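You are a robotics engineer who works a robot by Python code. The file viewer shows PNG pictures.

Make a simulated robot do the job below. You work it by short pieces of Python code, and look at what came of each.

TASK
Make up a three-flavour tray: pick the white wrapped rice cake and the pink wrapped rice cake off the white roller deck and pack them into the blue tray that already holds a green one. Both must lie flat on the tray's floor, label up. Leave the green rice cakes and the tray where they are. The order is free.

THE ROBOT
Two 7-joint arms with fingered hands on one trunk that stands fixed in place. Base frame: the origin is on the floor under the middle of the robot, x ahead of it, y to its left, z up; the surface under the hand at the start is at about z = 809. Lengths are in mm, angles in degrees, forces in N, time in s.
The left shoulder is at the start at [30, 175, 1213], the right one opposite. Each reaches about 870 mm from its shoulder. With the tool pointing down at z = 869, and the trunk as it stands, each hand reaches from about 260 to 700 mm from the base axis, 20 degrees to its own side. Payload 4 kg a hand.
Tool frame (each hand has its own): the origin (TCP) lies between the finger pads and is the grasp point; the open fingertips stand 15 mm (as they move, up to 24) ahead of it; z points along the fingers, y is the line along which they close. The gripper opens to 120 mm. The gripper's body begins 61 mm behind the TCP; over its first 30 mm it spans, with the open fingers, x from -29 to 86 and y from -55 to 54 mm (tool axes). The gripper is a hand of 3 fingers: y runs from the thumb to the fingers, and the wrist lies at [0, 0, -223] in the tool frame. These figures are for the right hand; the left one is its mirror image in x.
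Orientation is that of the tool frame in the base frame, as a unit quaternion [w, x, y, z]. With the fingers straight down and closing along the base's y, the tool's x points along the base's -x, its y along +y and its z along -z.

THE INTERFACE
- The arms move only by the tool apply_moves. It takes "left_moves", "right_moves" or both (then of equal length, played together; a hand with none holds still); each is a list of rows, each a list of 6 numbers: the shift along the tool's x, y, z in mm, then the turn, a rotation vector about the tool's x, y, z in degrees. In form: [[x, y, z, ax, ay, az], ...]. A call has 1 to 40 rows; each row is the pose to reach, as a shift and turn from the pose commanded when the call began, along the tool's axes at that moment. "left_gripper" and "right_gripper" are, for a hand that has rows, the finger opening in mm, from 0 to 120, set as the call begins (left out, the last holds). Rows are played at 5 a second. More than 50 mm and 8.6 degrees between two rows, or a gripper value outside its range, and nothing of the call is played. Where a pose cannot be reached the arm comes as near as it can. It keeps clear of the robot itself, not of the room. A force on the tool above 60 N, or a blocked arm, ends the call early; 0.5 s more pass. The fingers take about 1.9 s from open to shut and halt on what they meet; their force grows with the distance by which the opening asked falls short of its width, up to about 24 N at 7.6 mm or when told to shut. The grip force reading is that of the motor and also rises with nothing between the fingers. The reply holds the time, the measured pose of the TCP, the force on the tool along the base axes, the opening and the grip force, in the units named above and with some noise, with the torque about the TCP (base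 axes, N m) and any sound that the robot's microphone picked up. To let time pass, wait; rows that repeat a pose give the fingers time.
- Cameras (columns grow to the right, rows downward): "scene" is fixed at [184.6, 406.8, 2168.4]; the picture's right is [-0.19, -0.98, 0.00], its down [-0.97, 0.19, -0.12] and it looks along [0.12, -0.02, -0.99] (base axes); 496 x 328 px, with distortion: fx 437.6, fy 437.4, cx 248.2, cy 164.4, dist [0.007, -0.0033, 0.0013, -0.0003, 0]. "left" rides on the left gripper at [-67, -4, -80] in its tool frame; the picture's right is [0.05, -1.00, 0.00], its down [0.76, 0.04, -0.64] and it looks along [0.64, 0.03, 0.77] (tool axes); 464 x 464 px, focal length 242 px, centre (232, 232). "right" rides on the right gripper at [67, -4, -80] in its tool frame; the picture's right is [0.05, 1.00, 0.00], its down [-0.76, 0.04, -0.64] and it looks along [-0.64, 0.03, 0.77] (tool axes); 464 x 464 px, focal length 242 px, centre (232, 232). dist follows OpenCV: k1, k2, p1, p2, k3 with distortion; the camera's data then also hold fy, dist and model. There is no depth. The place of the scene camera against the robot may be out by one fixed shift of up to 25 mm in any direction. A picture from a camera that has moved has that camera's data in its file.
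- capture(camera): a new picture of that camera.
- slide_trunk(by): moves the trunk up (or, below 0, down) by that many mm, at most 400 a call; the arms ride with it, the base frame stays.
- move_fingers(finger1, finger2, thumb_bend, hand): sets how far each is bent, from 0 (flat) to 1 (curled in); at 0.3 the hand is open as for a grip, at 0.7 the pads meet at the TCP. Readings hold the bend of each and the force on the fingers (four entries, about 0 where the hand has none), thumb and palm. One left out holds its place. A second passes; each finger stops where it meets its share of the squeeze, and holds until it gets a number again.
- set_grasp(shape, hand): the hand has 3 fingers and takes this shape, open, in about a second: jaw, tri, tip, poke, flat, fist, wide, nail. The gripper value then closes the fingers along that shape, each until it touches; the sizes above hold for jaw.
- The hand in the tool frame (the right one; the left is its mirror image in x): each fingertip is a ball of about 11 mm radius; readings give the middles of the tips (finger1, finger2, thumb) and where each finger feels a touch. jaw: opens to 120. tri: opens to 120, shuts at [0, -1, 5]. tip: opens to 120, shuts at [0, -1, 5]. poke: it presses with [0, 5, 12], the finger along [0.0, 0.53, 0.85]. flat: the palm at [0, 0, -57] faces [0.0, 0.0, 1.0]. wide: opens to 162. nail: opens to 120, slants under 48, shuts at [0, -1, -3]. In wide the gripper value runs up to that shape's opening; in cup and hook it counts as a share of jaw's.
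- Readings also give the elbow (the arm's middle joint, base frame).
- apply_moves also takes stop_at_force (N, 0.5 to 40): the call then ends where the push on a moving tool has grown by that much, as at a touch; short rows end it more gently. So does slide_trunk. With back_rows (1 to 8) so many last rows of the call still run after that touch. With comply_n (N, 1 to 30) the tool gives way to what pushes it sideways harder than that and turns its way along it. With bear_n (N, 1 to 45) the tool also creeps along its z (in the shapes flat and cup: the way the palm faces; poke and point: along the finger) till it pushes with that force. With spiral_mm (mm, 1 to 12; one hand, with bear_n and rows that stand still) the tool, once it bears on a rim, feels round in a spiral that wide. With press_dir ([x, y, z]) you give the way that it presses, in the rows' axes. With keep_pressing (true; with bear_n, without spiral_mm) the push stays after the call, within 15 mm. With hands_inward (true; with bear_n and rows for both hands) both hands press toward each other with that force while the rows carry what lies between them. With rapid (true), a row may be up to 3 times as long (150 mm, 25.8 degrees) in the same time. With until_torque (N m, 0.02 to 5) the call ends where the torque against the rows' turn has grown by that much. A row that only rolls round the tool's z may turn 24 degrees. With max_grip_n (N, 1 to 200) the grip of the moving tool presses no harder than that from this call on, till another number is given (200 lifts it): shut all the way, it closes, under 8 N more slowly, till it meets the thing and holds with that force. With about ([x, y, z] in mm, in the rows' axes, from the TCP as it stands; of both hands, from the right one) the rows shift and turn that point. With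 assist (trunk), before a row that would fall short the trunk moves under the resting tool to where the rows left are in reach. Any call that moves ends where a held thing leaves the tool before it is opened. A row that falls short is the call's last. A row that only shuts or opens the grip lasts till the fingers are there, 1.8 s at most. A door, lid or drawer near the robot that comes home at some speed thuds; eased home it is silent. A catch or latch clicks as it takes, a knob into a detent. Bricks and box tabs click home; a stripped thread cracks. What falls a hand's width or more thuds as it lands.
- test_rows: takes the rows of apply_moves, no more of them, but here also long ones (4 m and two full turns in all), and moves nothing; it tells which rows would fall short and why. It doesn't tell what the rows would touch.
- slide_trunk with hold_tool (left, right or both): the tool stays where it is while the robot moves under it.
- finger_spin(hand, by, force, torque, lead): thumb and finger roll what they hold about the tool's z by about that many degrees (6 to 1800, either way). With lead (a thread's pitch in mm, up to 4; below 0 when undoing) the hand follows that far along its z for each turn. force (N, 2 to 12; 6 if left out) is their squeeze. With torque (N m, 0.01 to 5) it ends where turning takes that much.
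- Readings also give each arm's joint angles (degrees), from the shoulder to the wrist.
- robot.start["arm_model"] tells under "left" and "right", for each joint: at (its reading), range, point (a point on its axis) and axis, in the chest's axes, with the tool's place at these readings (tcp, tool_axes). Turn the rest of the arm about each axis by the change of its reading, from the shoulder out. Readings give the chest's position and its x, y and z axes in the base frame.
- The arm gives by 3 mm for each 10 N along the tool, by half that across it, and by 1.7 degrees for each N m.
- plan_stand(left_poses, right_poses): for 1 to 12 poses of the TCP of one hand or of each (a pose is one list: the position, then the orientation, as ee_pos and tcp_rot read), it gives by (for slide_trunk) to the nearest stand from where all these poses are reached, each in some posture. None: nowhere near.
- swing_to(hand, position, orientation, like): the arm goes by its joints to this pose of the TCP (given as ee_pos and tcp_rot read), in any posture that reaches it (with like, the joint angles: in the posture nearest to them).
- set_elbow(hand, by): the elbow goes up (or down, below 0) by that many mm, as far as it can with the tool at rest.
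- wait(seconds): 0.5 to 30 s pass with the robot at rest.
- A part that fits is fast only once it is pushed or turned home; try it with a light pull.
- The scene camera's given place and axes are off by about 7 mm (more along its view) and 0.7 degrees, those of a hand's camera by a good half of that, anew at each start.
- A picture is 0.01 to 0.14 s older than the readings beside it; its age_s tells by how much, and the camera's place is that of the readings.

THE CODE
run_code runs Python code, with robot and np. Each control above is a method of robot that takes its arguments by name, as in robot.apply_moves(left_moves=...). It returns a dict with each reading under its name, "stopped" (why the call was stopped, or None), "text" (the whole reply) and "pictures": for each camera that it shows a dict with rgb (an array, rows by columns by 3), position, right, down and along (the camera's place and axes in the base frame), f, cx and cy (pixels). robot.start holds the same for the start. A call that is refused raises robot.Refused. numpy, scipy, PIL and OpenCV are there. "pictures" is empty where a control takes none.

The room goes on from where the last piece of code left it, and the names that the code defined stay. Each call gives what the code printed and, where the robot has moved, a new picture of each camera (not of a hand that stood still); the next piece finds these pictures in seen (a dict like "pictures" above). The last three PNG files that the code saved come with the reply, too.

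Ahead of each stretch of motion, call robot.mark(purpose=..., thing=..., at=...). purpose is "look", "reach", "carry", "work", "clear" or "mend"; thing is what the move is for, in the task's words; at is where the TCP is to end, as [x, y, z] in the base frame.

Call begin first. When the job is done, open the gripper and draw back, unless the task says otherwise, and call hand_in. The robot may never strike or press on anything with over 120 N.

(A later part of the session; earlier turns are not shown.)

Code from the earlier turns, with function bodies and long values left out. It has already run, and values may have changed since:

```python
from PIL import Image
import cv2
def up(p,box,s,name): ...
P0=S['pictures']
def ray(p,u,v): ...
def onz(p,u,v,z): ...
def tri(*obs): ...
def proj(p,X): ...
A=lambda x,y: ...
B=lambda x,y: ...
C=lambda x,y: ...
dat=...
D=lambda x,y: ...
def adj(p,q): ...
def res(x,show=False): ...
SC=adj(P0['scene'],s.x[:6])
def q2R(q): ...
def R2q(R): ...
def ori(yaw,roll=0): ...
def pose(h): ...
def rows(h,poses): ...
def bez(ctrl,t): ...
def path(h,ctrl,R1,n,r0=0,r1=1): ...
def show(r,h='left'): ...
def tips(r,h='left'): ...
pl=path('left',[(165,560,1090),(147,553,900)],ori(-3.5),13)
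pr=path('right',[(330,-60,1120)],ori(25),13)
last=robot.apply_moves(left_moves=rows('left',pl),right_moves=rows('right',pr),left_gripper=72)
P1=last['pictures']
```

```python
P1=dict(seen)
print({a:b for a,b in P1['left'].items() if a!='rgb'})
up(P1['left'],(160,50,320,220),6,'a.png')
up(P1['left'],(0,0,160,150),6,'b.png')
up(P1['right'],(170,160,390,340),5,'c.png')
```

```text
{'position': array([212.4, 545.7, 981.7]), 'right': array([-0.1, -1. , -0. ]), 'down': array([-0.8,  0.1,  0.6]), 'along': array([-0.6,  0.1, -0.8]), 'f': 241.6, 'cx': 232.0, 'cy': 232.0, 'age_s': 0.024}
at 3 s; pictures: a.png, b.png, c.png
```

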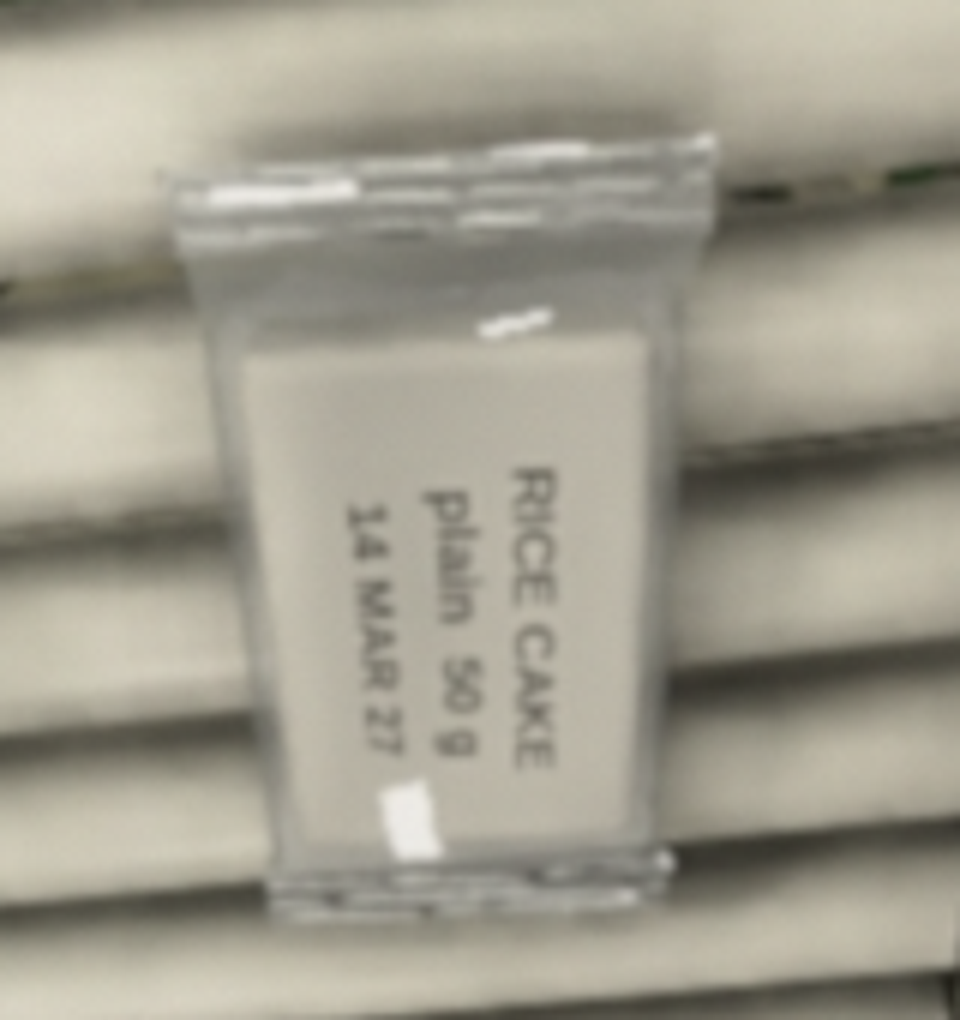

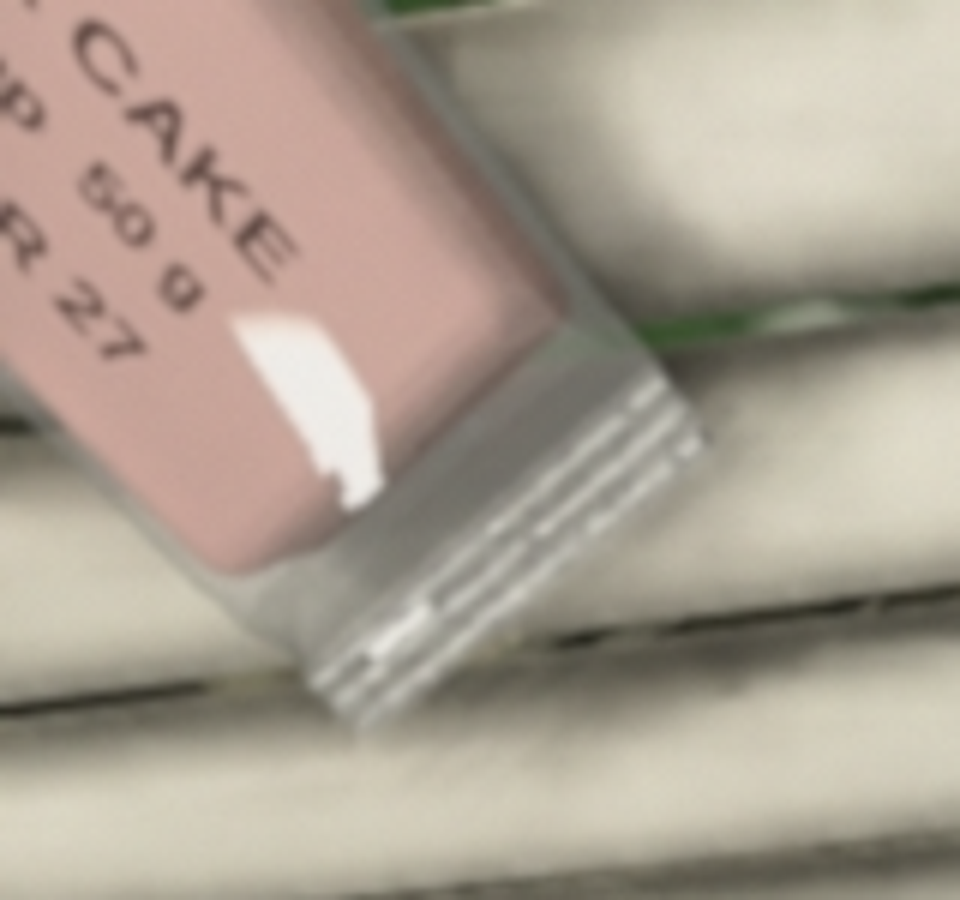

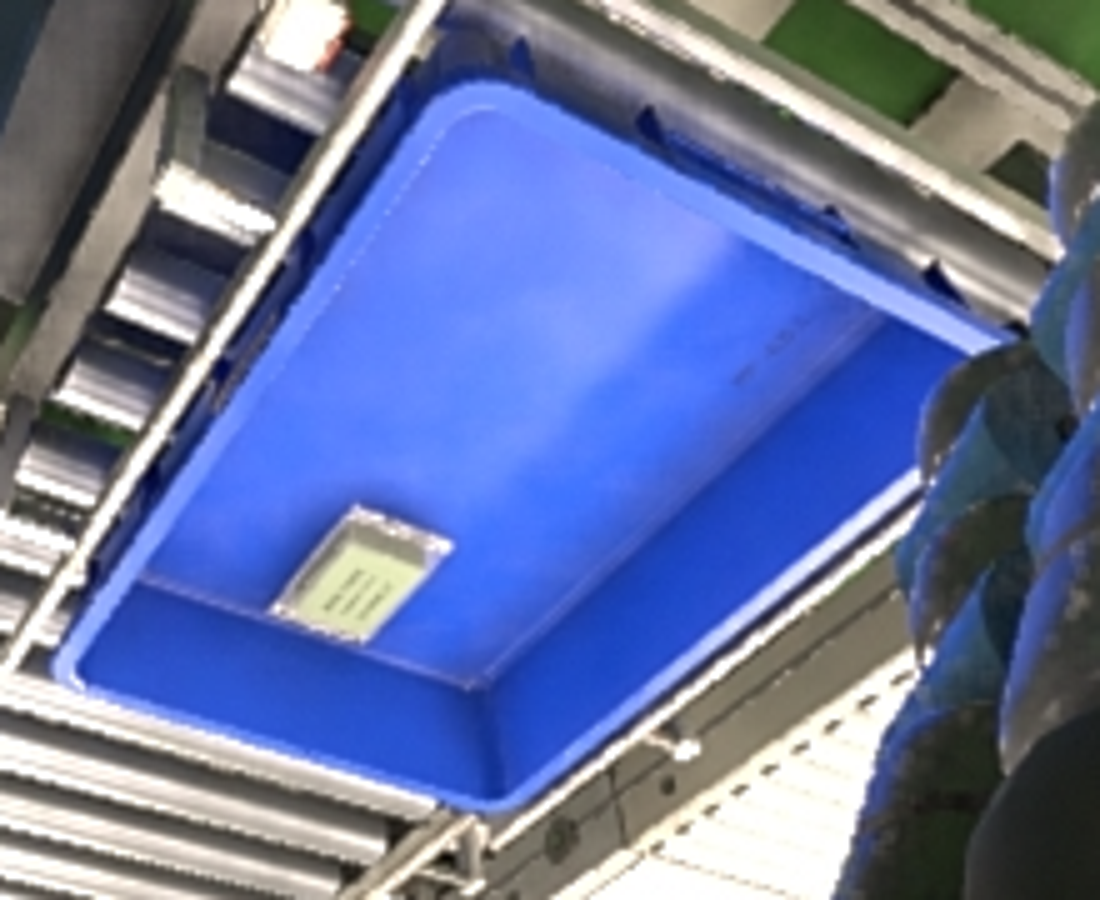

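```python
E=lambda x,y:(P1['left'],160+x/6,50+y/6)
F=lambda x,y:(P1['left'],x/6,y/6)
H=lambda x,y:(P1['right'],170+x/5,160+y/5)
As=lambda x,y:(SC,)+A(x,y)[1:]
Cs=lambda x,y:(SC,)+C(x,y)[1:]
print('white top')
for e,b,a in zip([(245,355),(648,338),(625,825),(303,838)],dat['white'][1],dat['white'][0]): print(tri(E(*e),B(*b)),tri(E(*e),B(*b),As(*a)),onz(*E(*e),824))
print('white fins')
for e,b,a in zip([(165,175),(718,135),(668,905),(275,922)],[(548,783),(692,780),(712,965),(588,965)],[(470,597),(585,580),(607,795),(497,810)]): print(tri(E(*e),B(*b)),tri(E(*e),B(*b),As(*a)),onz(*E(*e),815))
print('pink')
for e,b in [((500,290),(385,745)),((215,565),(305,795)),((715,445),(428,765)),((365,728),(322,822))]: print(tri(F(*e),B(*b)))
o,d=ray(*F(570,310)); X=onz(*F(500,290),824)
for z in (812,808,804): print(onz(*F(570,310),z),X)
print('tray')
for nm,h,d_ in [('floorFL',(475,688),(582,912)),('g FL',(365,640),(432,880)),('g NR',(350,540),(358,785)),('g NL',(422,577),(448,790)),('fin NR',(357,505),(350,745)),('fin NL',(455,545),(468,753)),('rim FL',(495,822),(640,1025)),('rimFR',(45,678),(128,1005)),('rimNR',(470,62),(65,100))]:
    print(nm,tri(H(*h),D(*d_)))
```

```text
white top
(array([176.3, 570.3, 816.2]), [0.6, 0.6]) (array([177.4, 570.6, 818.1]), [1.5, 0.5, 1.8]) [177.6 568.7 824. ]
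(array([172.9, 528.2, 814.6]), [0.7, 0.7]) (array([175.7, 528.8, 820. ]), [2.0, 1.8, 2.5]) [174.6 528.8 824. ]
(array([117.5, 532.3, 819.3]), [0.2, 0.2]) (array([115.7, 533.4, 816.8]), [1.4, 0.4, 1.7]) [120.1 532.6 824. ]
(array([125.5, 571.4, 829.2]), [0.2, 0.2]) (array([117.8, 575.2, 817.3]), [1.8, 1.1, 0.8]) [122.7 572.4 824. ]
white fins
(array([191.7, 574.9, 811.3]), [0.5, 0.5]) (array([191.9, 574.8, 811.6]), [0.4, 0.6, 0.2]) [192.4 574.6 815. ]
(array([189.6, 520.8, 812. ]), [0.6, 0.6]) (array([189.7, 522.1, 812.7]), [1.7, 1.3, 2.6]) [189.6 520.8 815. ]
(array([108.7, 527.4, 819.5]), [3.2, 3.2]) (array([ 99.9, 529.7, 808. ]), [4.5, 4.0, 3.1]) [101.8 526.4 815. ]
(array([104.4, 581.5, 808.7]), [2.9, 2.9]) (array([101.5, 581.9, 804.7]), [2.5, 3.5, 1.8]) [105.1 580.  815. ]
pink
(array([213.1, 625.3, 819.5]), [0.7, 0.7])
(array([196.7, 660. , 823.5]), [1.8, 1.8])
(array([198.9, 617.6, 806.9]), [0.6, 0.6])
(array([177.2, 667.7, 806. ]), [0.6, 0.6])
[211. 624. 812.] [213.1 623.8 824. ]
[211.  625.8 808. ] [213.1 623.8 824. ]
[210.9 627.6 804. ] [213.1 623.8 824. ]
tray
floorFL (array([734.4, 265.6, 797.5]), [0.4, 0.4])
g FL (array([696.1, 172.6, 821.3]), [1.4, 1.4])
g NR (array([638.7, 130. , 818.6]), [0.3, 0.3])
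g NL (array([638. , 170.8, 823.6]), [1.8, 1.8])
fin NR (array([621.2, 124.6, 812.4]), [0.3, 0.3])
fin NL (array([622.7, 179.8, 812.7]), [0.5, 0.5])
rim FL (array([755.7, 285.8, 861. ]), [1.4, 1.4])
rimFR (array([740.1,  23.9, 869.2]), [1.7, 1.7])
rimNR (array([387. ,  26.5, 873.4]), [0.1, 0.1])
at 3 s; pictures: none, as the robot has not moved
```

```python
Rw=ori(-4,-2)
robot.mark(purpose='reach',thing='white wrapped rice cake',at=[146.6,553,819])
last=robot.apply_moves(left_moves=rows('left',path('left',[(146.6,553,828)],Rw,5)),left_gripper=66)
show(last);print(tips(last))
pd=[((146.6,553,z),Rw) for z in np.arange(826,811,-1.5)]
last=robot.apply_moves(left_moves=rows('left',pd),stop_at_force=2)
show(last);print(tips(last))
```

```text
stopped None
ee_pos [146.1, 551.8, 825.4]
tcp_rot [0.0, 0.035, 0.999, 0.015]
contact_force [0.1, -0.6, -0.5]
moment [0.0, 0.0, 0.01]
grip_width 65.3
gripper_force 0.1
finger forces [0.0, 0.0, 0.0, 0.1, 0.1, 0.0]
fingertips [[-14.7, 42.8, 4.2], [15.0, 42.2, 4.3], [0.6, -44.8, 2.7]]
joint angles [63.4, 41.8, -13.3, 111.4, 18.5, 6.9, -3.6]
elbow [132.5, 465.9, 1346.4]
chest [-1.0, 1.0, 1214.4] t 4.6
[[163.8 593.6 822.5]
 [134.1 595.1 822.4]
 [142.4 507.3 821.4]]
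stopped stopped in row 10 (left hand): the force on the tool changed by as much as was asked; the commanded pose now lies on the row's line, as far along as the tool got
ee_pos [146.5, 553.5, 819.3]
tcp_rot [0.003, 0.034, 0.999, 0.019]
contact_force [0.7, 0.5, 1.4]
moment [-0.03, 0.0, -0.01]
grip_width 65.4
gripper_force 0.1
finger forces [0.0, 0.1, 0.1, 0.1, 0.7, 0.0]
fingertips [[-14.7, 42.8, 4.2], [15.0, 42.2, 4.3], [0.6, -44.8, 2.7]]
joint angles [64.6, 42.9, -12.1, 110.5, 18.5, 6.3, -4.1]
elbow [133.0, 468.8, 1342.8]
chest [-1.2, 0.9, 1214.4] t 7.0
[[164.1 595.3 816.8]
 [134.4 596.8 816.5]
 [142.9 509.  814.9]]
at 7 s; pictures: scene, left
```

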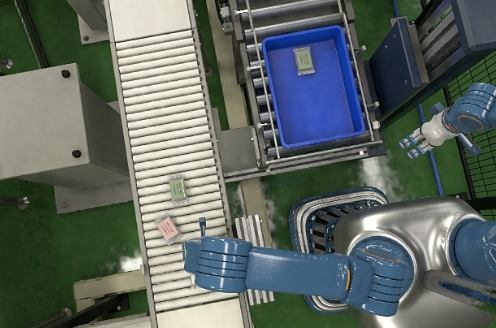

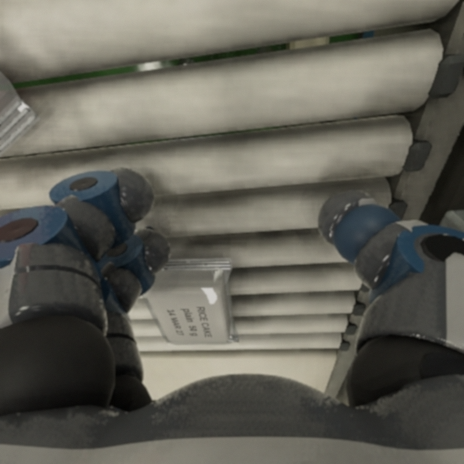

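```python
P2=dict(seen)
r=robot.capture(camera='left');p3=r['pictures']['left']
r2=robot.capture(camera='scene');ps=r2['pictures']['scene']
print(r['text'][:400])
up(p3,(110,200,290,380),6,'a.png')
im=np.hstack([P0['scene']['rgb'][160:300,140:250],P1['scene']['rgb'][160:300,140:250],ps['rgb'][160:300,140:250]])
Image.fromarray(im).resize((330*5,140*5),Image.BICUBIC).save('b.png')
im=np.hstack([P2['left']['rgb'],p3['rgb']]);Image.fromarray(im).resize((928*2,928),Image.BICUBIC).save('c.png')
```

```text
taken
at 7 s; pictures: a.png, b.png, c.png
```

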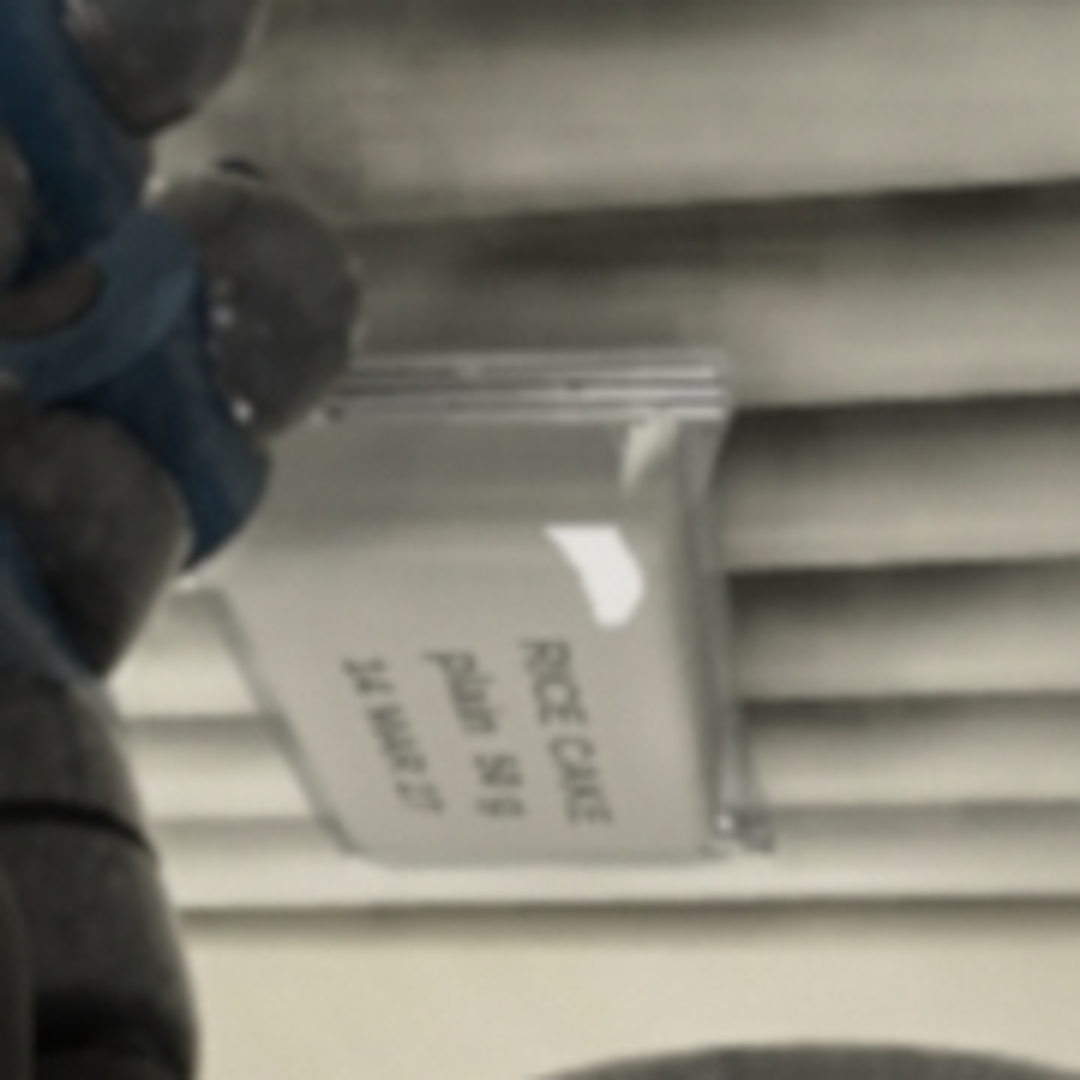

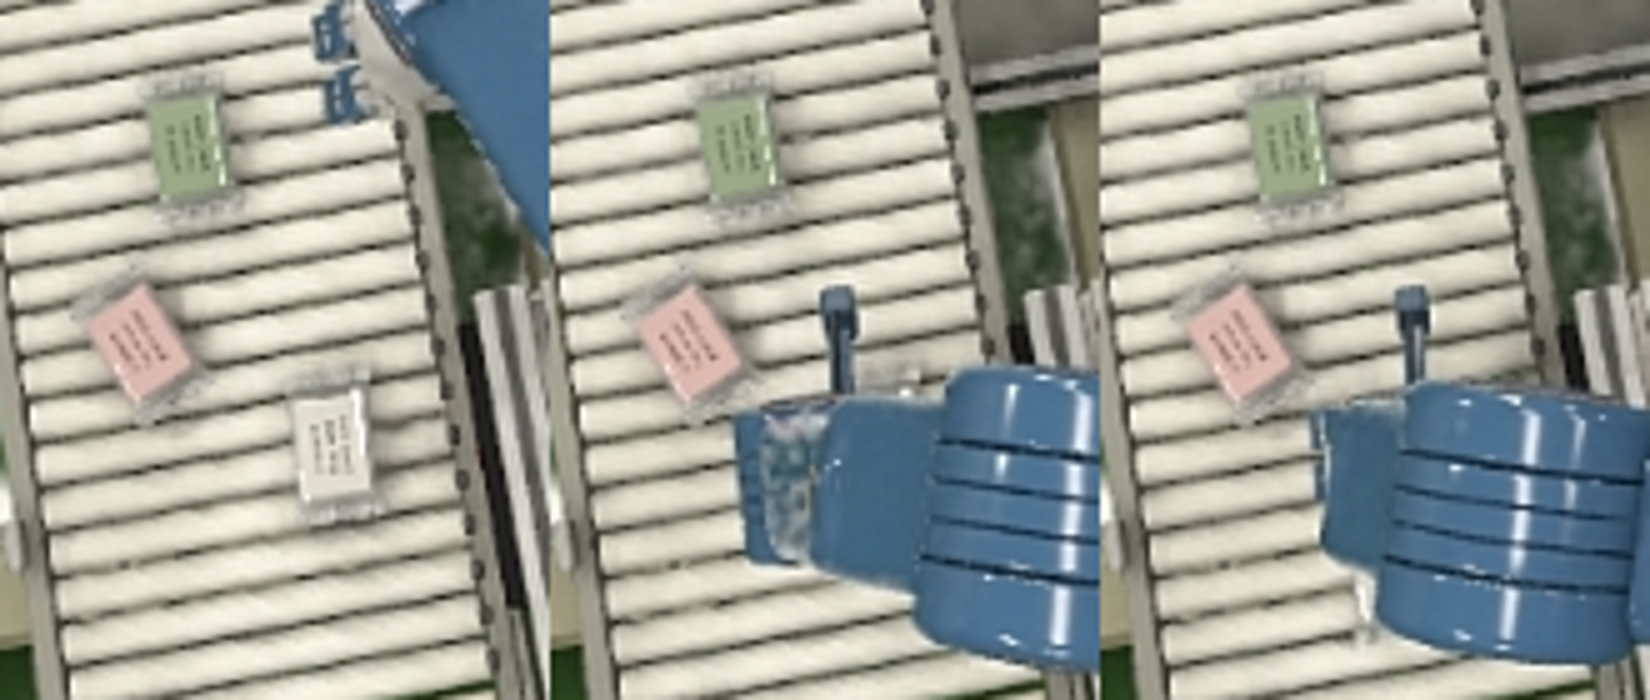

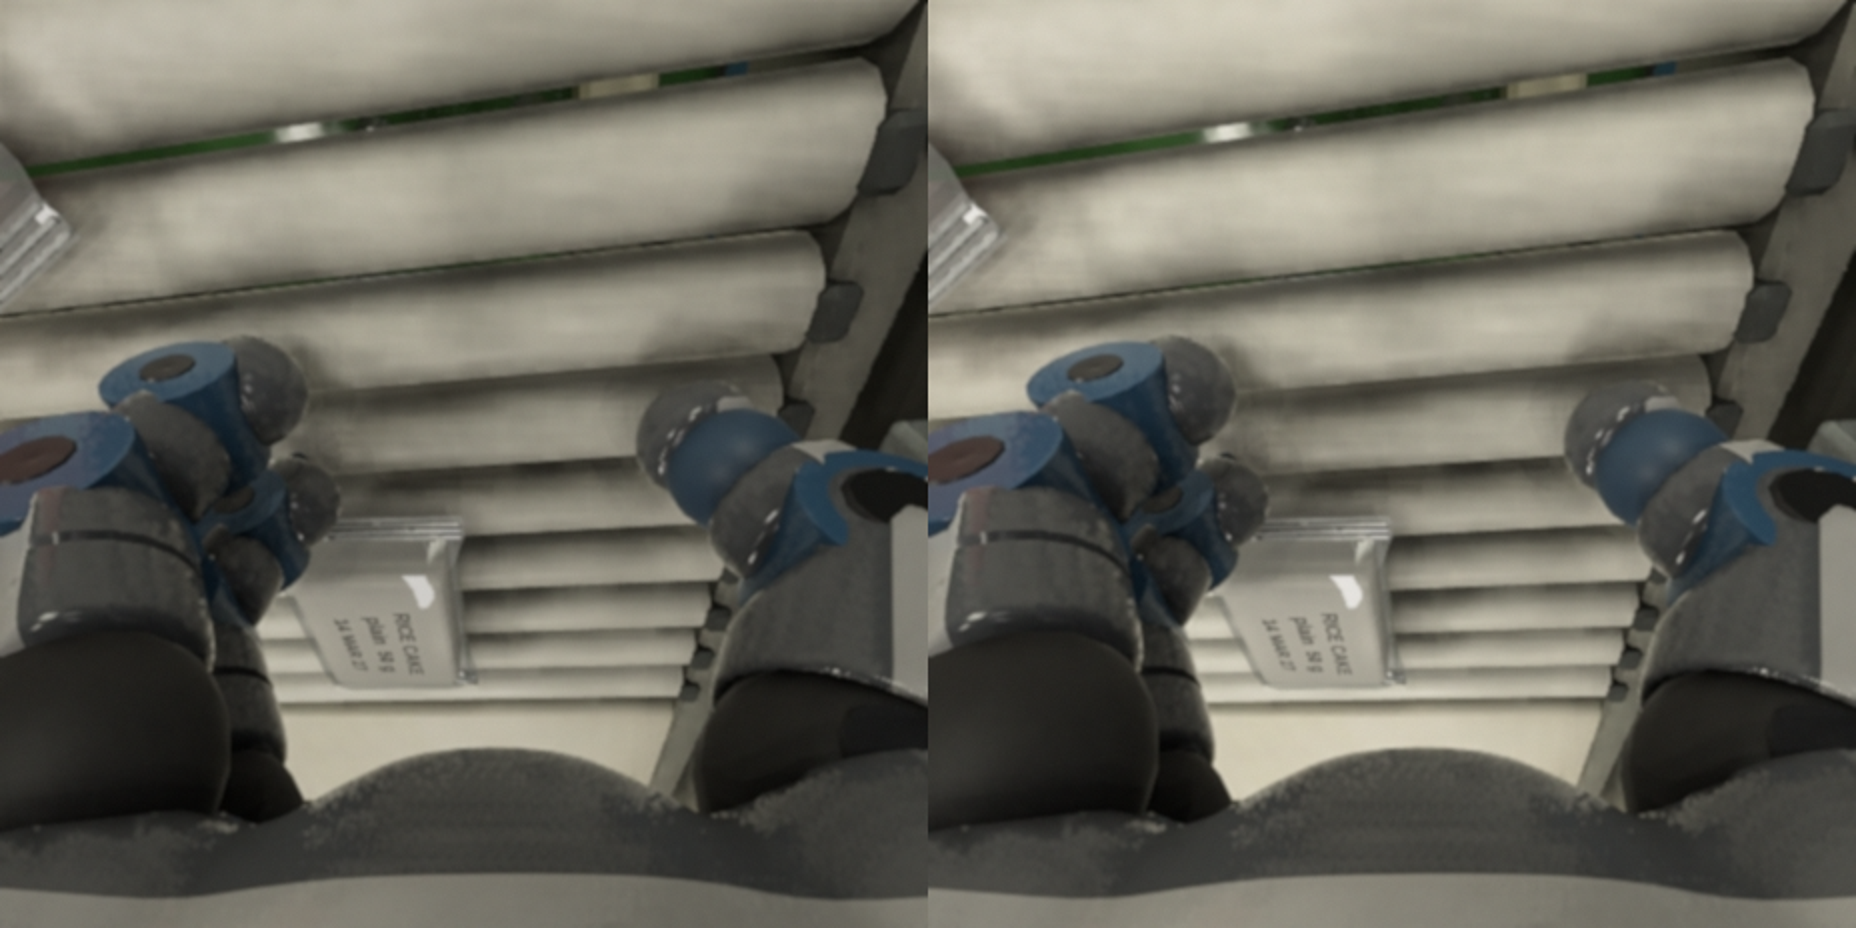

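```python
J=lambda x,y:(p3,110+x/6,200+y/6)
Q=[onz(*J(*e),819.5) for e in [(225,540),(668,528),(705,855),(365,862)]]
for q in Q:print(q)
print('centre',np.mean(Q,0))
print('fins',[onz(*J(*e),812) for e in [(725,350),(355,357),(775,848)]])
# text landmarks in both views
for nm,e,j in [('R',(535,468),(545,640)),('E',(535,768),(590,823)),('1',(368,505),(365,660)),('7',(385,757),(418,812))]:
    print(nm,onz(*E(*e),819.5),onz(*J(*j),819.5),onz(*J(*j),819.5)-onz(*E(*e),819.5))
# roller gaps
print([onz(p3,u/2,v/2,791) for u,v in [(460,112),(460,270)]])
print([onz(P1['left'],u,v,791) for u,v in [(290,80),(175,98),(140,53)]])
# roller end pins
for a,b in [((345,50),(897,150)),((343,100),(835,312)),((339,142),(795,415))]:
    print(tri((P1['left'],*a),(p3,b[0]/2,b[1]/2)))
print(robot.test_rows(left_moves=rows('left',[((146,553,850),Rw),((75,588,850),Rw),((75,588,819),Rw)]))['text'])
```

```text
[109.1 605.2 819.5]
[107.8 563.9 819.5]
[ 46.2 568.8 819.5]
[ 46.4 610.1 819.5]
centre [ 77.4 587.  819.5]
fins [array([122.5, 557.1, 812. ]), array([124.4, 590.1, 812. ]), array([ 32.2, 562. , 812. ])]
R [162.1 540.6 819.5] [ 91.1 578.7 819.5] [-71.   38.1   0. ]
E [126.7 543.  819.5] [ 54.5 581.  819.5] [-72.2  37.9   0. ]
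1 [160.3 559.  819.5] [ 88.8 597.7 819.5] [-71.5  38.7   0. ]
7 [130.2 561.2 819.5] [ 58.  600.4 819.5] [-72.2  39.2   0. ]
[array([206.4, 547.8, 791. ]), array([178.4, 551.4, 791. ])]
[array([181.2, 510.2, 791. ]), array([179.5, 590.2, 791. ]), array([206.9, 605.5, 791. ])]
(array([196.4, 486.2, 818. ]), [0.1, 0.1])
(array([168.8, 479.6, 808.7]), [0.5, 0.5])
(array([138.1, 473.8, 799.5]), [0.1, 0.1])
every row is in reach
left fingertips at the last pose, as now bent (base frame): [[94.0, 630.0, 815.0], [64.0, 633.0, 815.0], [73.0, 544.0, 814.0]]
at 7 s; pictures: scene
```

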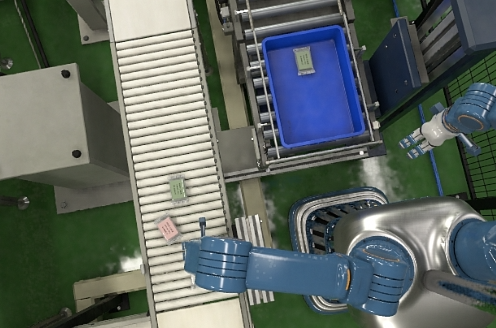

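```python
robot.mark(purpose='mend',thing='white wrapped rice cake',at=[76,590,846])
pl=path('left',[(146.5,553.5,872),(95,580,872),(76,590,846)],Rw,7)
for p,R in pl:print(p)
last=robot.apply_moves(left_moves=rows('left',pl))
show(last);print(tips(last))
```

```text
[145.9 553.8 828.3]
[141.7 556.  843.4]
[129.6 562.2 857.5]
[111.5 571.6 863. ]
[ 94.1 580.6 859.8]
[ 81.8 587.  852.3]
[ 76. 590. 846.]
stopped None
ee_pos [78.3, 591.8, 844.8]
tcp_rot [-0.002, 0.035, 0.999, 0.018]
contact_force [0.1, 0.6, -0.2]
moment [0.0, -0.01, -0.02]
grip_width 66.3
gripper_force 0.1
finger forces [0.1, 0.0, 0.0, 0.1, 0.0, 0.0]
fingertips [[-14.7, 42.8, 4.2], [15.0, 42.2, 4.3], [0.6, -44.8, 2.7]]
joint angles [75.9, 38.8, -9.9, 107.8, 15.8, 12.3, -11.2]
elbow [79.9, 473.8, 1358.0]
chest [-0.9, 0.9, 1214.4] t 8.9
[[ 95.9 633.6 842.1]
 [ 66.3 635.1 842.1]
 [ 74.6 547.3 840.5]]
at 9 s; pictures: scene, left
```

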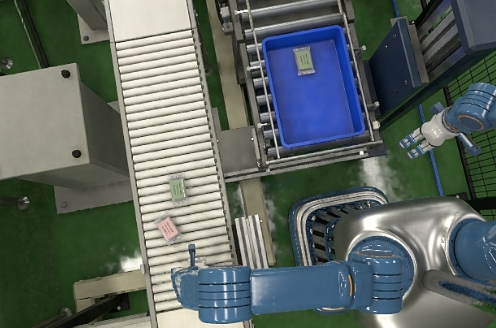

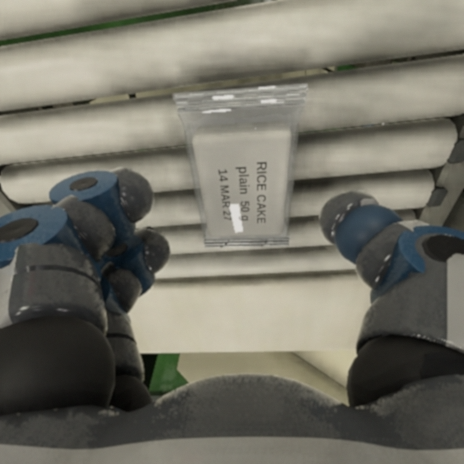

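```python
P4=dict(seen);p4=P4['left']
up(p4,(160,70,330,260),5,'a.png')
Q=[onz(p4,*e,820) for e in [(194,133),(291,128),(283,236),(208,238)]]
print(Q,np.mean(Q,0))
print([onz(p4,*e,812) for e in [(173,94),(308,84),(289,245),(203,246)]])
r=robot.capture(camera='left');print(r.keys()); print(r['pictures']['left']['position'],p4['position'])
```

```text
[array([113.4, 604.4, 820. ]), array([110.8, 563.6, 820. ]), array([ 51. , 566.2, 820. ]), array([ 53.4, 609.7, 820. ])] [ 82.1 586.  820. ]
[array([127.5, 611.4, 812. ]), array([124.6, 556.1, 812. ]), array([ 35.8, 561.3, 812. ]), array([ 39.8, 616.6, 812. ])]
dict_keys(['stopped', 'text', 'taken', 'pictures'])
[145.4 580.  925.4] [145.4 580.  925.4]
at 9 s; pictures: a.png
```

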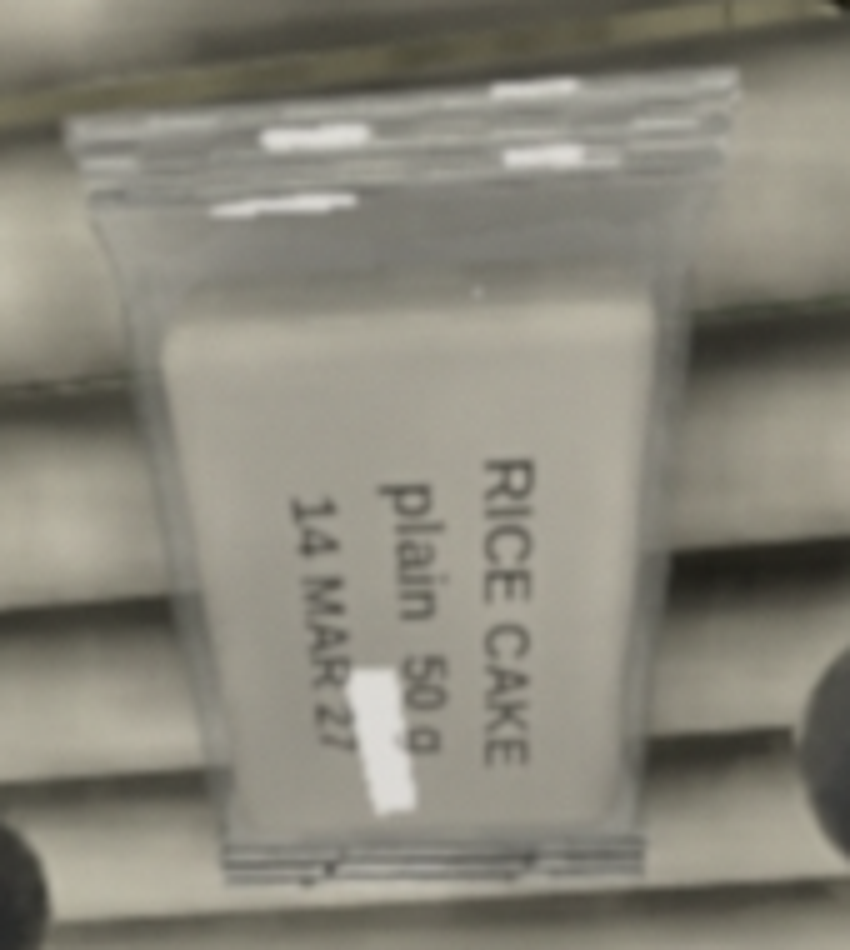

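```python
K=lambda x,y:(p4,160+x/5,70+y/5)
for nm,k,j in [('R',(510,460),(545,640)),('E',(505,765),(590,823)),('1',(315,497),(365,660)),('7',(333,752),(418,812)),('fin',(740,70),(725,350))]:
    print(nm,tri(K(*k),J(*j)))
im=cv2.resize(p4['rgb'],None,fx=3,fy=3,interpolation=cv2.INTER_CUBIC)
for t in tips(last):
    uv=proj(p4,t);rad=241.6*11/((t-p4['position'])@p4['along'])
    cv2.circle(im,(int(uv[0]*3),int(uv[1]*3)),int(rad*3),(255,0,0),1)
Image.fromarray(im[400:950,200:1250]).save('a.png')
```

```text
R (array([ 99.4, 576.3, 825. ]), [0.1, 0.1])
E (array([ 65.8, 578.3, 825.2]), [0.1, 0.1])
1 (array([ 98. , 593.7, 825.5]), [0.1, 0.1])
7 (array([ 69.4, 596.1, 825.5]), [0.0, 0.0])
fin (array([125.1, 556.7, 814.5]), [0.0, 0.0])
at 9 s; pictures: a.png
```

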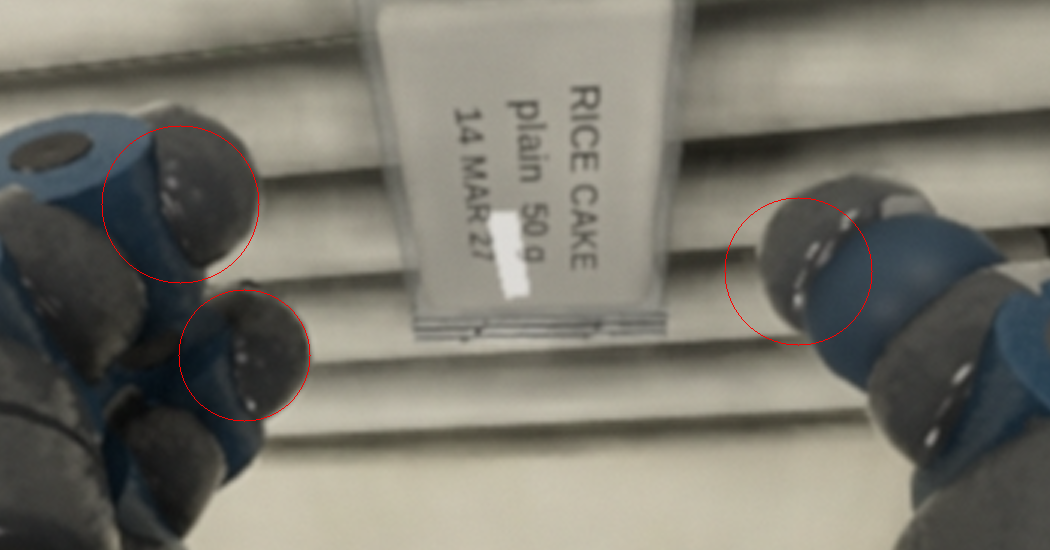

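```python
robot.mark(purpose='reach',thing='white wrapped rice cake',at=[80,589,820])
last=robot.apply_moves(left_moves=rows('left',path('left',[(81,590,820.5)],Rw,4)))
show(last);print(tips(last))
p5=robot.capture(camera='left')['pictures']['left'];Image.fromarray(p5['rgb']).save('a.png')
last=robot.apply_moves(left_moves=[[0]*6],left_gripper=0,max_grip_n=8)
show(last);print(tips(last));print(last['text'])
```

```text
stopped None
ee_pos [81.3, 588.6, 820.3]
tcp_rot [0.003, 0.035, 0.999, 0.018]
contact_force [0.2, 0.0, 0.2]
moment [0.01, 0.03, 0.0]
grip_width 66.3
gripper_force 0.1
finger forces [0.0, 0.0, 0.0, 0.1, 0.1, 0.0]
fingertips [[-14.7, 42.8, 4.2], [15.0, 42.2, 4.3], [0.6, -44.8, 2.7]]
joint angles [77.7, 42.5, -7.7, 106.2, 16.3, 10.1, -11.9]
elbow [77.9, 480.3, 1339.7]
chest [-1.3, 0.9, 1214.4] t 10.1
[[ 99.  630.4 817.7]
 [ 69.3 631.9 817.5]
 [ 77.6 544.1 816. ]]
stopped None
ee_pos [81.2, 588.9, 820.0]
tcp_rot [0.003, 0.035, 0.999, 0.018]
contact_force [-0.6, 0.5, 0.0]
moment [0.02, 0.01, 0.0]
grip_width 46.5
gripper_force 8.2
finger forces [3.0, 2.9, 0.0, 0.0, 5.7, 0.0]
fingertips [[-14.9, 34.1, 5.0], [15.6, 34.6, 5.2], [0.1, -35.7, 2.8]]
joint angles [77.7, 42.5, -7.7, 106.1, 16.3, 10.1, -12.0]
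elbow [77.9, 480.3, 1339.7]
chest [-1.2, 1.0, 1214.4] t 11.7
[[ 98.5 622.  816.3]
 [ 68.1 624.7 816. ]
 [ 78.6 553.4 815.9]]
time_s: 11.7
left_ee_pos: [81.2, 588.9, 820.0]
left_tcp_rot: [0.003, 0.035, 0.999, 0.018]
left_contact_force: [-0.6, 0.5, 0.0]
left_mean force: [-0.19, 0.12, 0.13]
left_moment: [0.02, 0.01, 0.0]
left_grip_width: 46.5
left_gripper_force: 8.2
left_shape: jaw
left_bend: [0.54, 0.54, 0.54]
left_finger forces: [3.0, 2.9, 0.0, 0.0, 5.7, 0.0]
left_fingertips: [[-14.9, 34.1, 5.0], [15.6, 34.6, 5.2], [0.1, -35.7, 2.8]]
left_touch: [[-15.0, 26.6, 8.6], [14.9, 25.6, 7.8], [0.3, -25.6, 7.0]]
left_joint angles: [77.7, 42.5, -7.7, 106.1, 16.3, 10.1, -12.0]
left_elbow: [77.9, 480.3, 1339.7]
right_ee_pos: [328.8, -58.8, 1119.8]
right_tcp_rot: [-0.001, -0.217, 0.976, 0.0]
right_contact_force: [0.3, -0.2, -0.3]
right_mean force: [-0.12, 0.06, 0.09]
right_moment: [0.01, 0.01, 0.01]
right_grip_width: 120.0
right_gripper_force: 0.1
right_shape: jaw
right_bend: [0.3, 0.3, 0.3]
right_finger forces: [0.1, 0.1, 0.1, 0.0, 0.1, 0.0]
right_fingertips: [[14.7, 70.7, 4.6], [-15.2, 70.5, 4.7], [0.2, -72.0, 2.4]]
right_joint angles: [-21.9, 16.2, 6.0, 128.0, -26.0, 48.6, -67.9]
right_elbow: [148.5, -235.2, 1521.8]
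left joints allow a turn about the tool's z of: [240.0, -230.0]
trunk travel left (down, up): [-275.0, 265.0]
chest position: [-1.2, 1.0, 1214.4]
chest axes: [[1.0, 0.0, -0.0002], [0.0, 1.0, -0.0001], [0.0002, 0.0001, 1.0]]
at 12 s; pictures: scene, left, a.png
```

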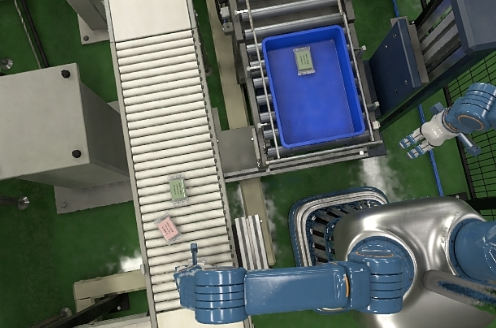

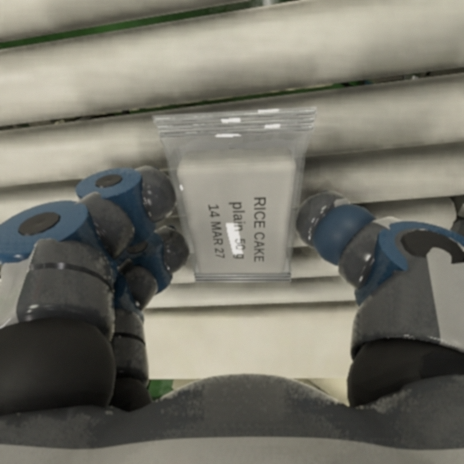

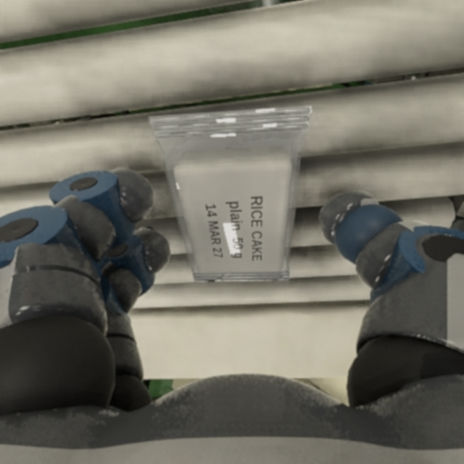

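```python
P6=dict(seen)
Rt=ori(0,-2)
pl=path('left',[(81,589,1010),(300,620,1040),(564,260,1010),(564,151,1010),(564,151,860)],Rt,24,0.1,0.8)
for p,R in pl:print(p)
rw=rows('left',pl)
print(max(np.linalg.norm(np.diff(np.array([[0]*6]+rw)[:,:3],axis=0),axis=1)))
print(robot.test_rows(left_moves=rw)['text'])
```

```text
[ 81.7 589.  833.7]
[ 84.  589.1 852.9]
[ 90.4 589.2 876.6]
[102.9 588.1 902.8]
[123.3 584.5 928.9]
[151.  576.5 951.9]
[184.  563.6 970.5]
[220.  545.7 984.6]
[257.4 523.4 994.9]
[ 294.9  497.3 1002. ]
[ 331.9  468.1 1006.4]
[ 367.6  436.4 1008.5]
[ 401.7  402.8 1008.6]
[ 433.6  367.9 1006.7]
[ 463.1  332.4 1003. ]
[489.7 296.9 997.2]
[513.  262.1 988.9]
[532.5 229.1 977.4]
[547.7 199.4 961.7]
[557.6 175.5 940.8]
[562.3 160.5 916.4]
[563.7 153.7 892.9]
[564.  151.4 873.7]
[564. 151. 860.]
47.835459998957916
every row is in reach
left fingertips at the last pose, as now bent (base frame): [[577.0, 185.0, 858.0], [547.0, 185.0, 858.0], [562.0, 116.0, 858.0]]
at 12 s; pictures: scene
```

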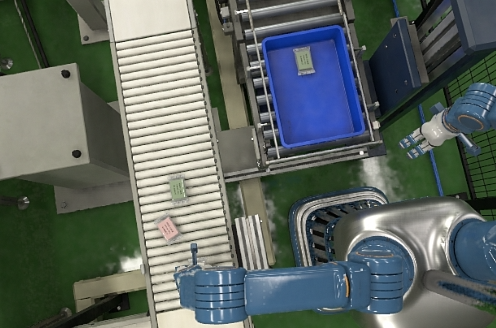

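```python
robot.mark(purpose='carry',thing='white wrapped rice cake',at=[564,151,822])
last=robot.apply_moves(left_moves=rw)
show(last);print(tips(last))
```

```text
stopped None
ee_pos [561.6, 149.6, 861.9]
tcp_rot [0.0, -0.001, 1.0, 0.014]
contact_force [-0.4, -0.1, 0.8]
moment [0.04, -0.02, 0.02]
grip_width 44.9
gripper_force 8.1
finger forces [2.9, 2.7, 0.0, 0.0, 5.7, 0.1]
fingertips [[-14.9, 34.1, 5.0], [15.6, 34.6, 5.2], [0.1, -34.1, 4.7]]
joint angles [-15.8, 71.5, -29.0, 76.5, 9.8, 37.0, 87.5]
elbow [347.6, 133.5, 1307.0]
chest [-0.9, 0.9, 1214.5] t 17.0
[[576.4 183.9 857.9]
 [545.9 184.3 857.7]
 [561.6 115.6 856.2]]
at 17 s; pictures: scene, left
```

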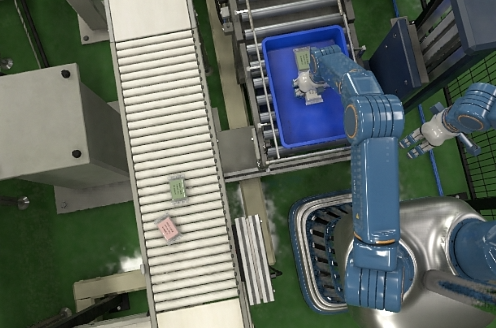

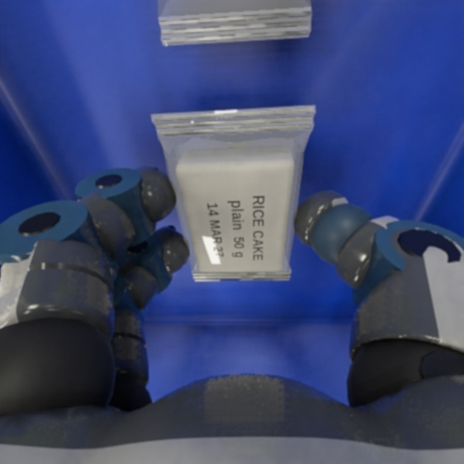

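```python
P7=dict(seen);p7=P7['left']
pr7=robot.capture(camera='right')['pictures']['right']
up(pr7,(170,160,390,340),5,'a.png')
print('green fin',[onz(p7,*e,z) for z in (812,818) for e in [(162,46),(311,37)]])
print(tri((p7,162,46),H(455,545),D(468,753)),tri((p7,311,37),H(357,505),D(350,745)))
zf=814.5+41.9
print('white fins',[onz(p7,*e,zf) for e in [(151,114),(316,105),(290,280),(193,280)]])
print('near floor edge',[onz(p7,230,322,z) for z in (800,805,810)])
print('floor edges',[onz(p7,*e,805) for e in [(10,100),(440,70),(400,125)]])
up(p7,(100,0,364,400),3,'b.png')
```

```text
green fin [array([625.2, 178.8, 812. ]), array([625. , 115.6, 812. ]), array([625.4, 177.3, 818. ]), array([625.2, 116.9, 818. ])]
(array([624.7, 180.3, 810.3]), [1.1, 0.9, 0.8]) (array([621.8, 121.5, 814.2]), [6.3, 2.7, 3.6])
white fins [array([609.1, 175.2, 856.4]), array([609.3, 121.2, 856.4]), array([521.1, 120.6, 856.4]), array([522.1, 174.9, 856.4])]
near floor edge [array([376.8, 164.3, 800. ]), array([385.7, 163.6, 805. ]), array([394.6, 162.9, 810. ])]
floor edges [array([607. , 265.8, 805. ]), array([609.5,  52.5, 805. ]), array([585.5,  61.3, 805. ])]
at 17 s; pictures: a.png, b.png
```

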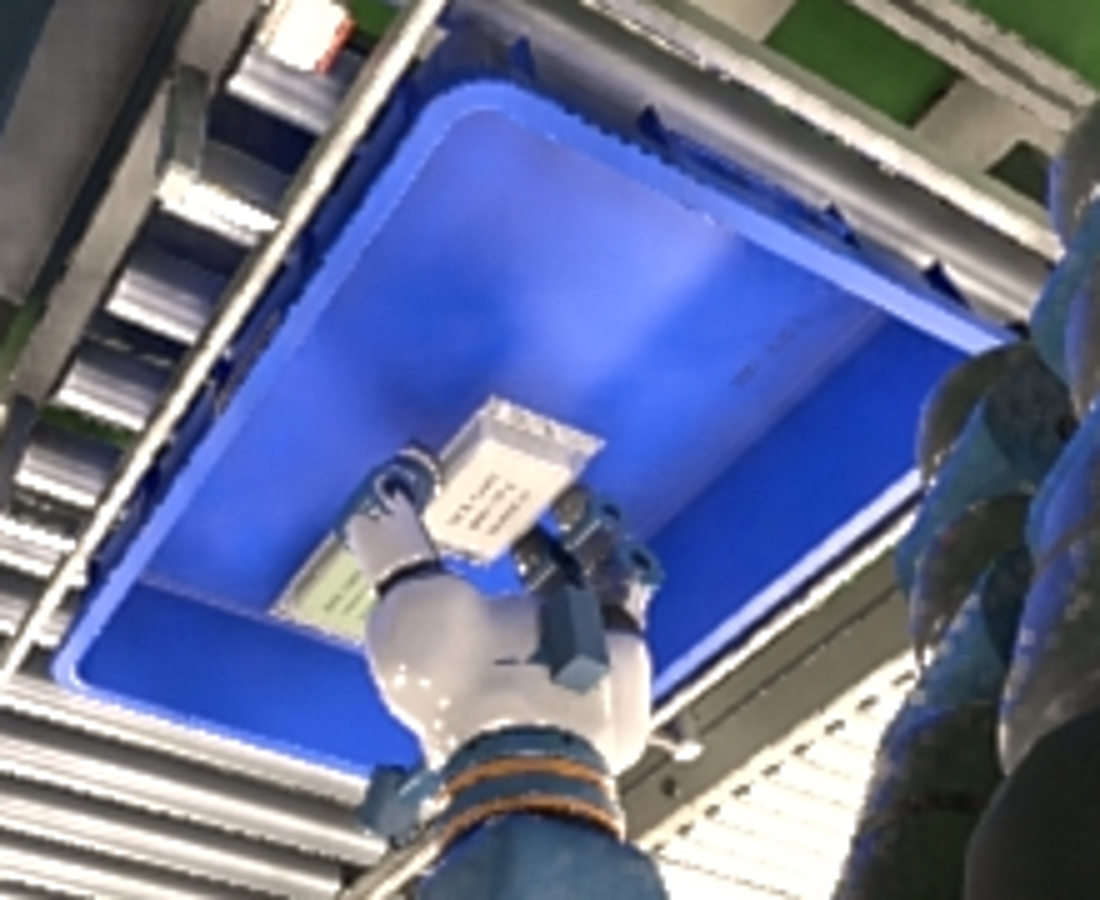

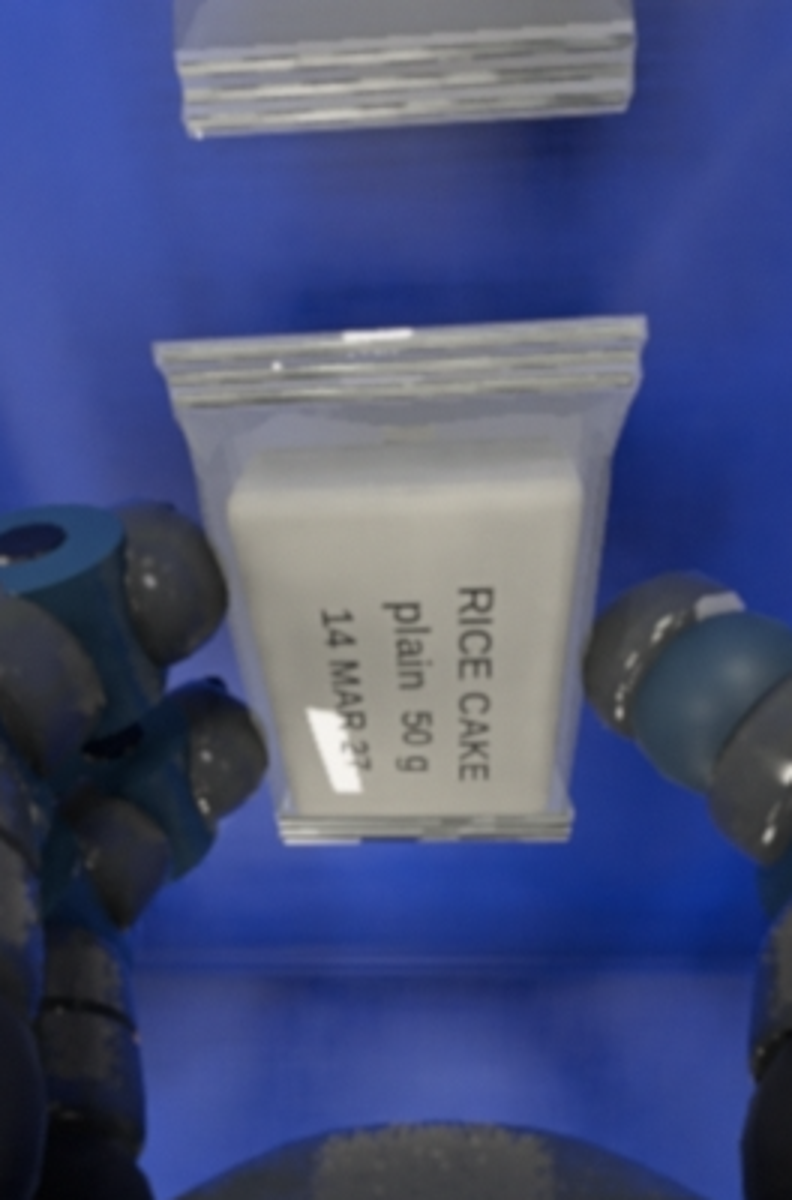

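```python
H7=lambda x,y:(pr7,170+x/5,160+y/5)
print(tri((p7,290,280),H7(495,397)),tri((p7,193,280),H7(605,442)))
for X in [(521.1,120.6,856.4),(522.1,174.9,856.4)]: print((proj(pr7,X)-[170,160])*5)
print(tri((p7,162.7,45.7),H(455,545)),tri((p7,310,36),H(357,505)))
print(tri((p7,162.7,45.7),D(468,753)),tri((p7,310,36),D(350,745)))
print(p7['position'],p7['age_s'])
p8=robot.capture(camera='left')['pictures']['left'];print(p8['position']);up(p8,(100,0,364,400),3,'b.png')
up(P1['right'],(215,250,275,300),14,'a.png');up(P0['right'],(230,195,290,255),14,'c.png')
```

```text
(array([510.4, 119.7, 848.7]), [1.5, 1.5]) (array([511. , 176.9, 846.7]), [1.3, 1.3])
[480.1 428.3]
[591.5 476.2]
(array([624.9, 179.7, 811.2]), [1.0, 1.0]) (array([622.7, 120.2, 814.9]), [4.4, 4.4])
(array([625.2, 180.4, 808. ]), [0.8, 0.8]) (array([623.4, 120.6, 812.6]), [4.8, 4.8])
[629.4 144.7 942.5] 0.018
[629.4 144.7 942.5]
at 17 s; pictures: b.png, a.png, c.png
```

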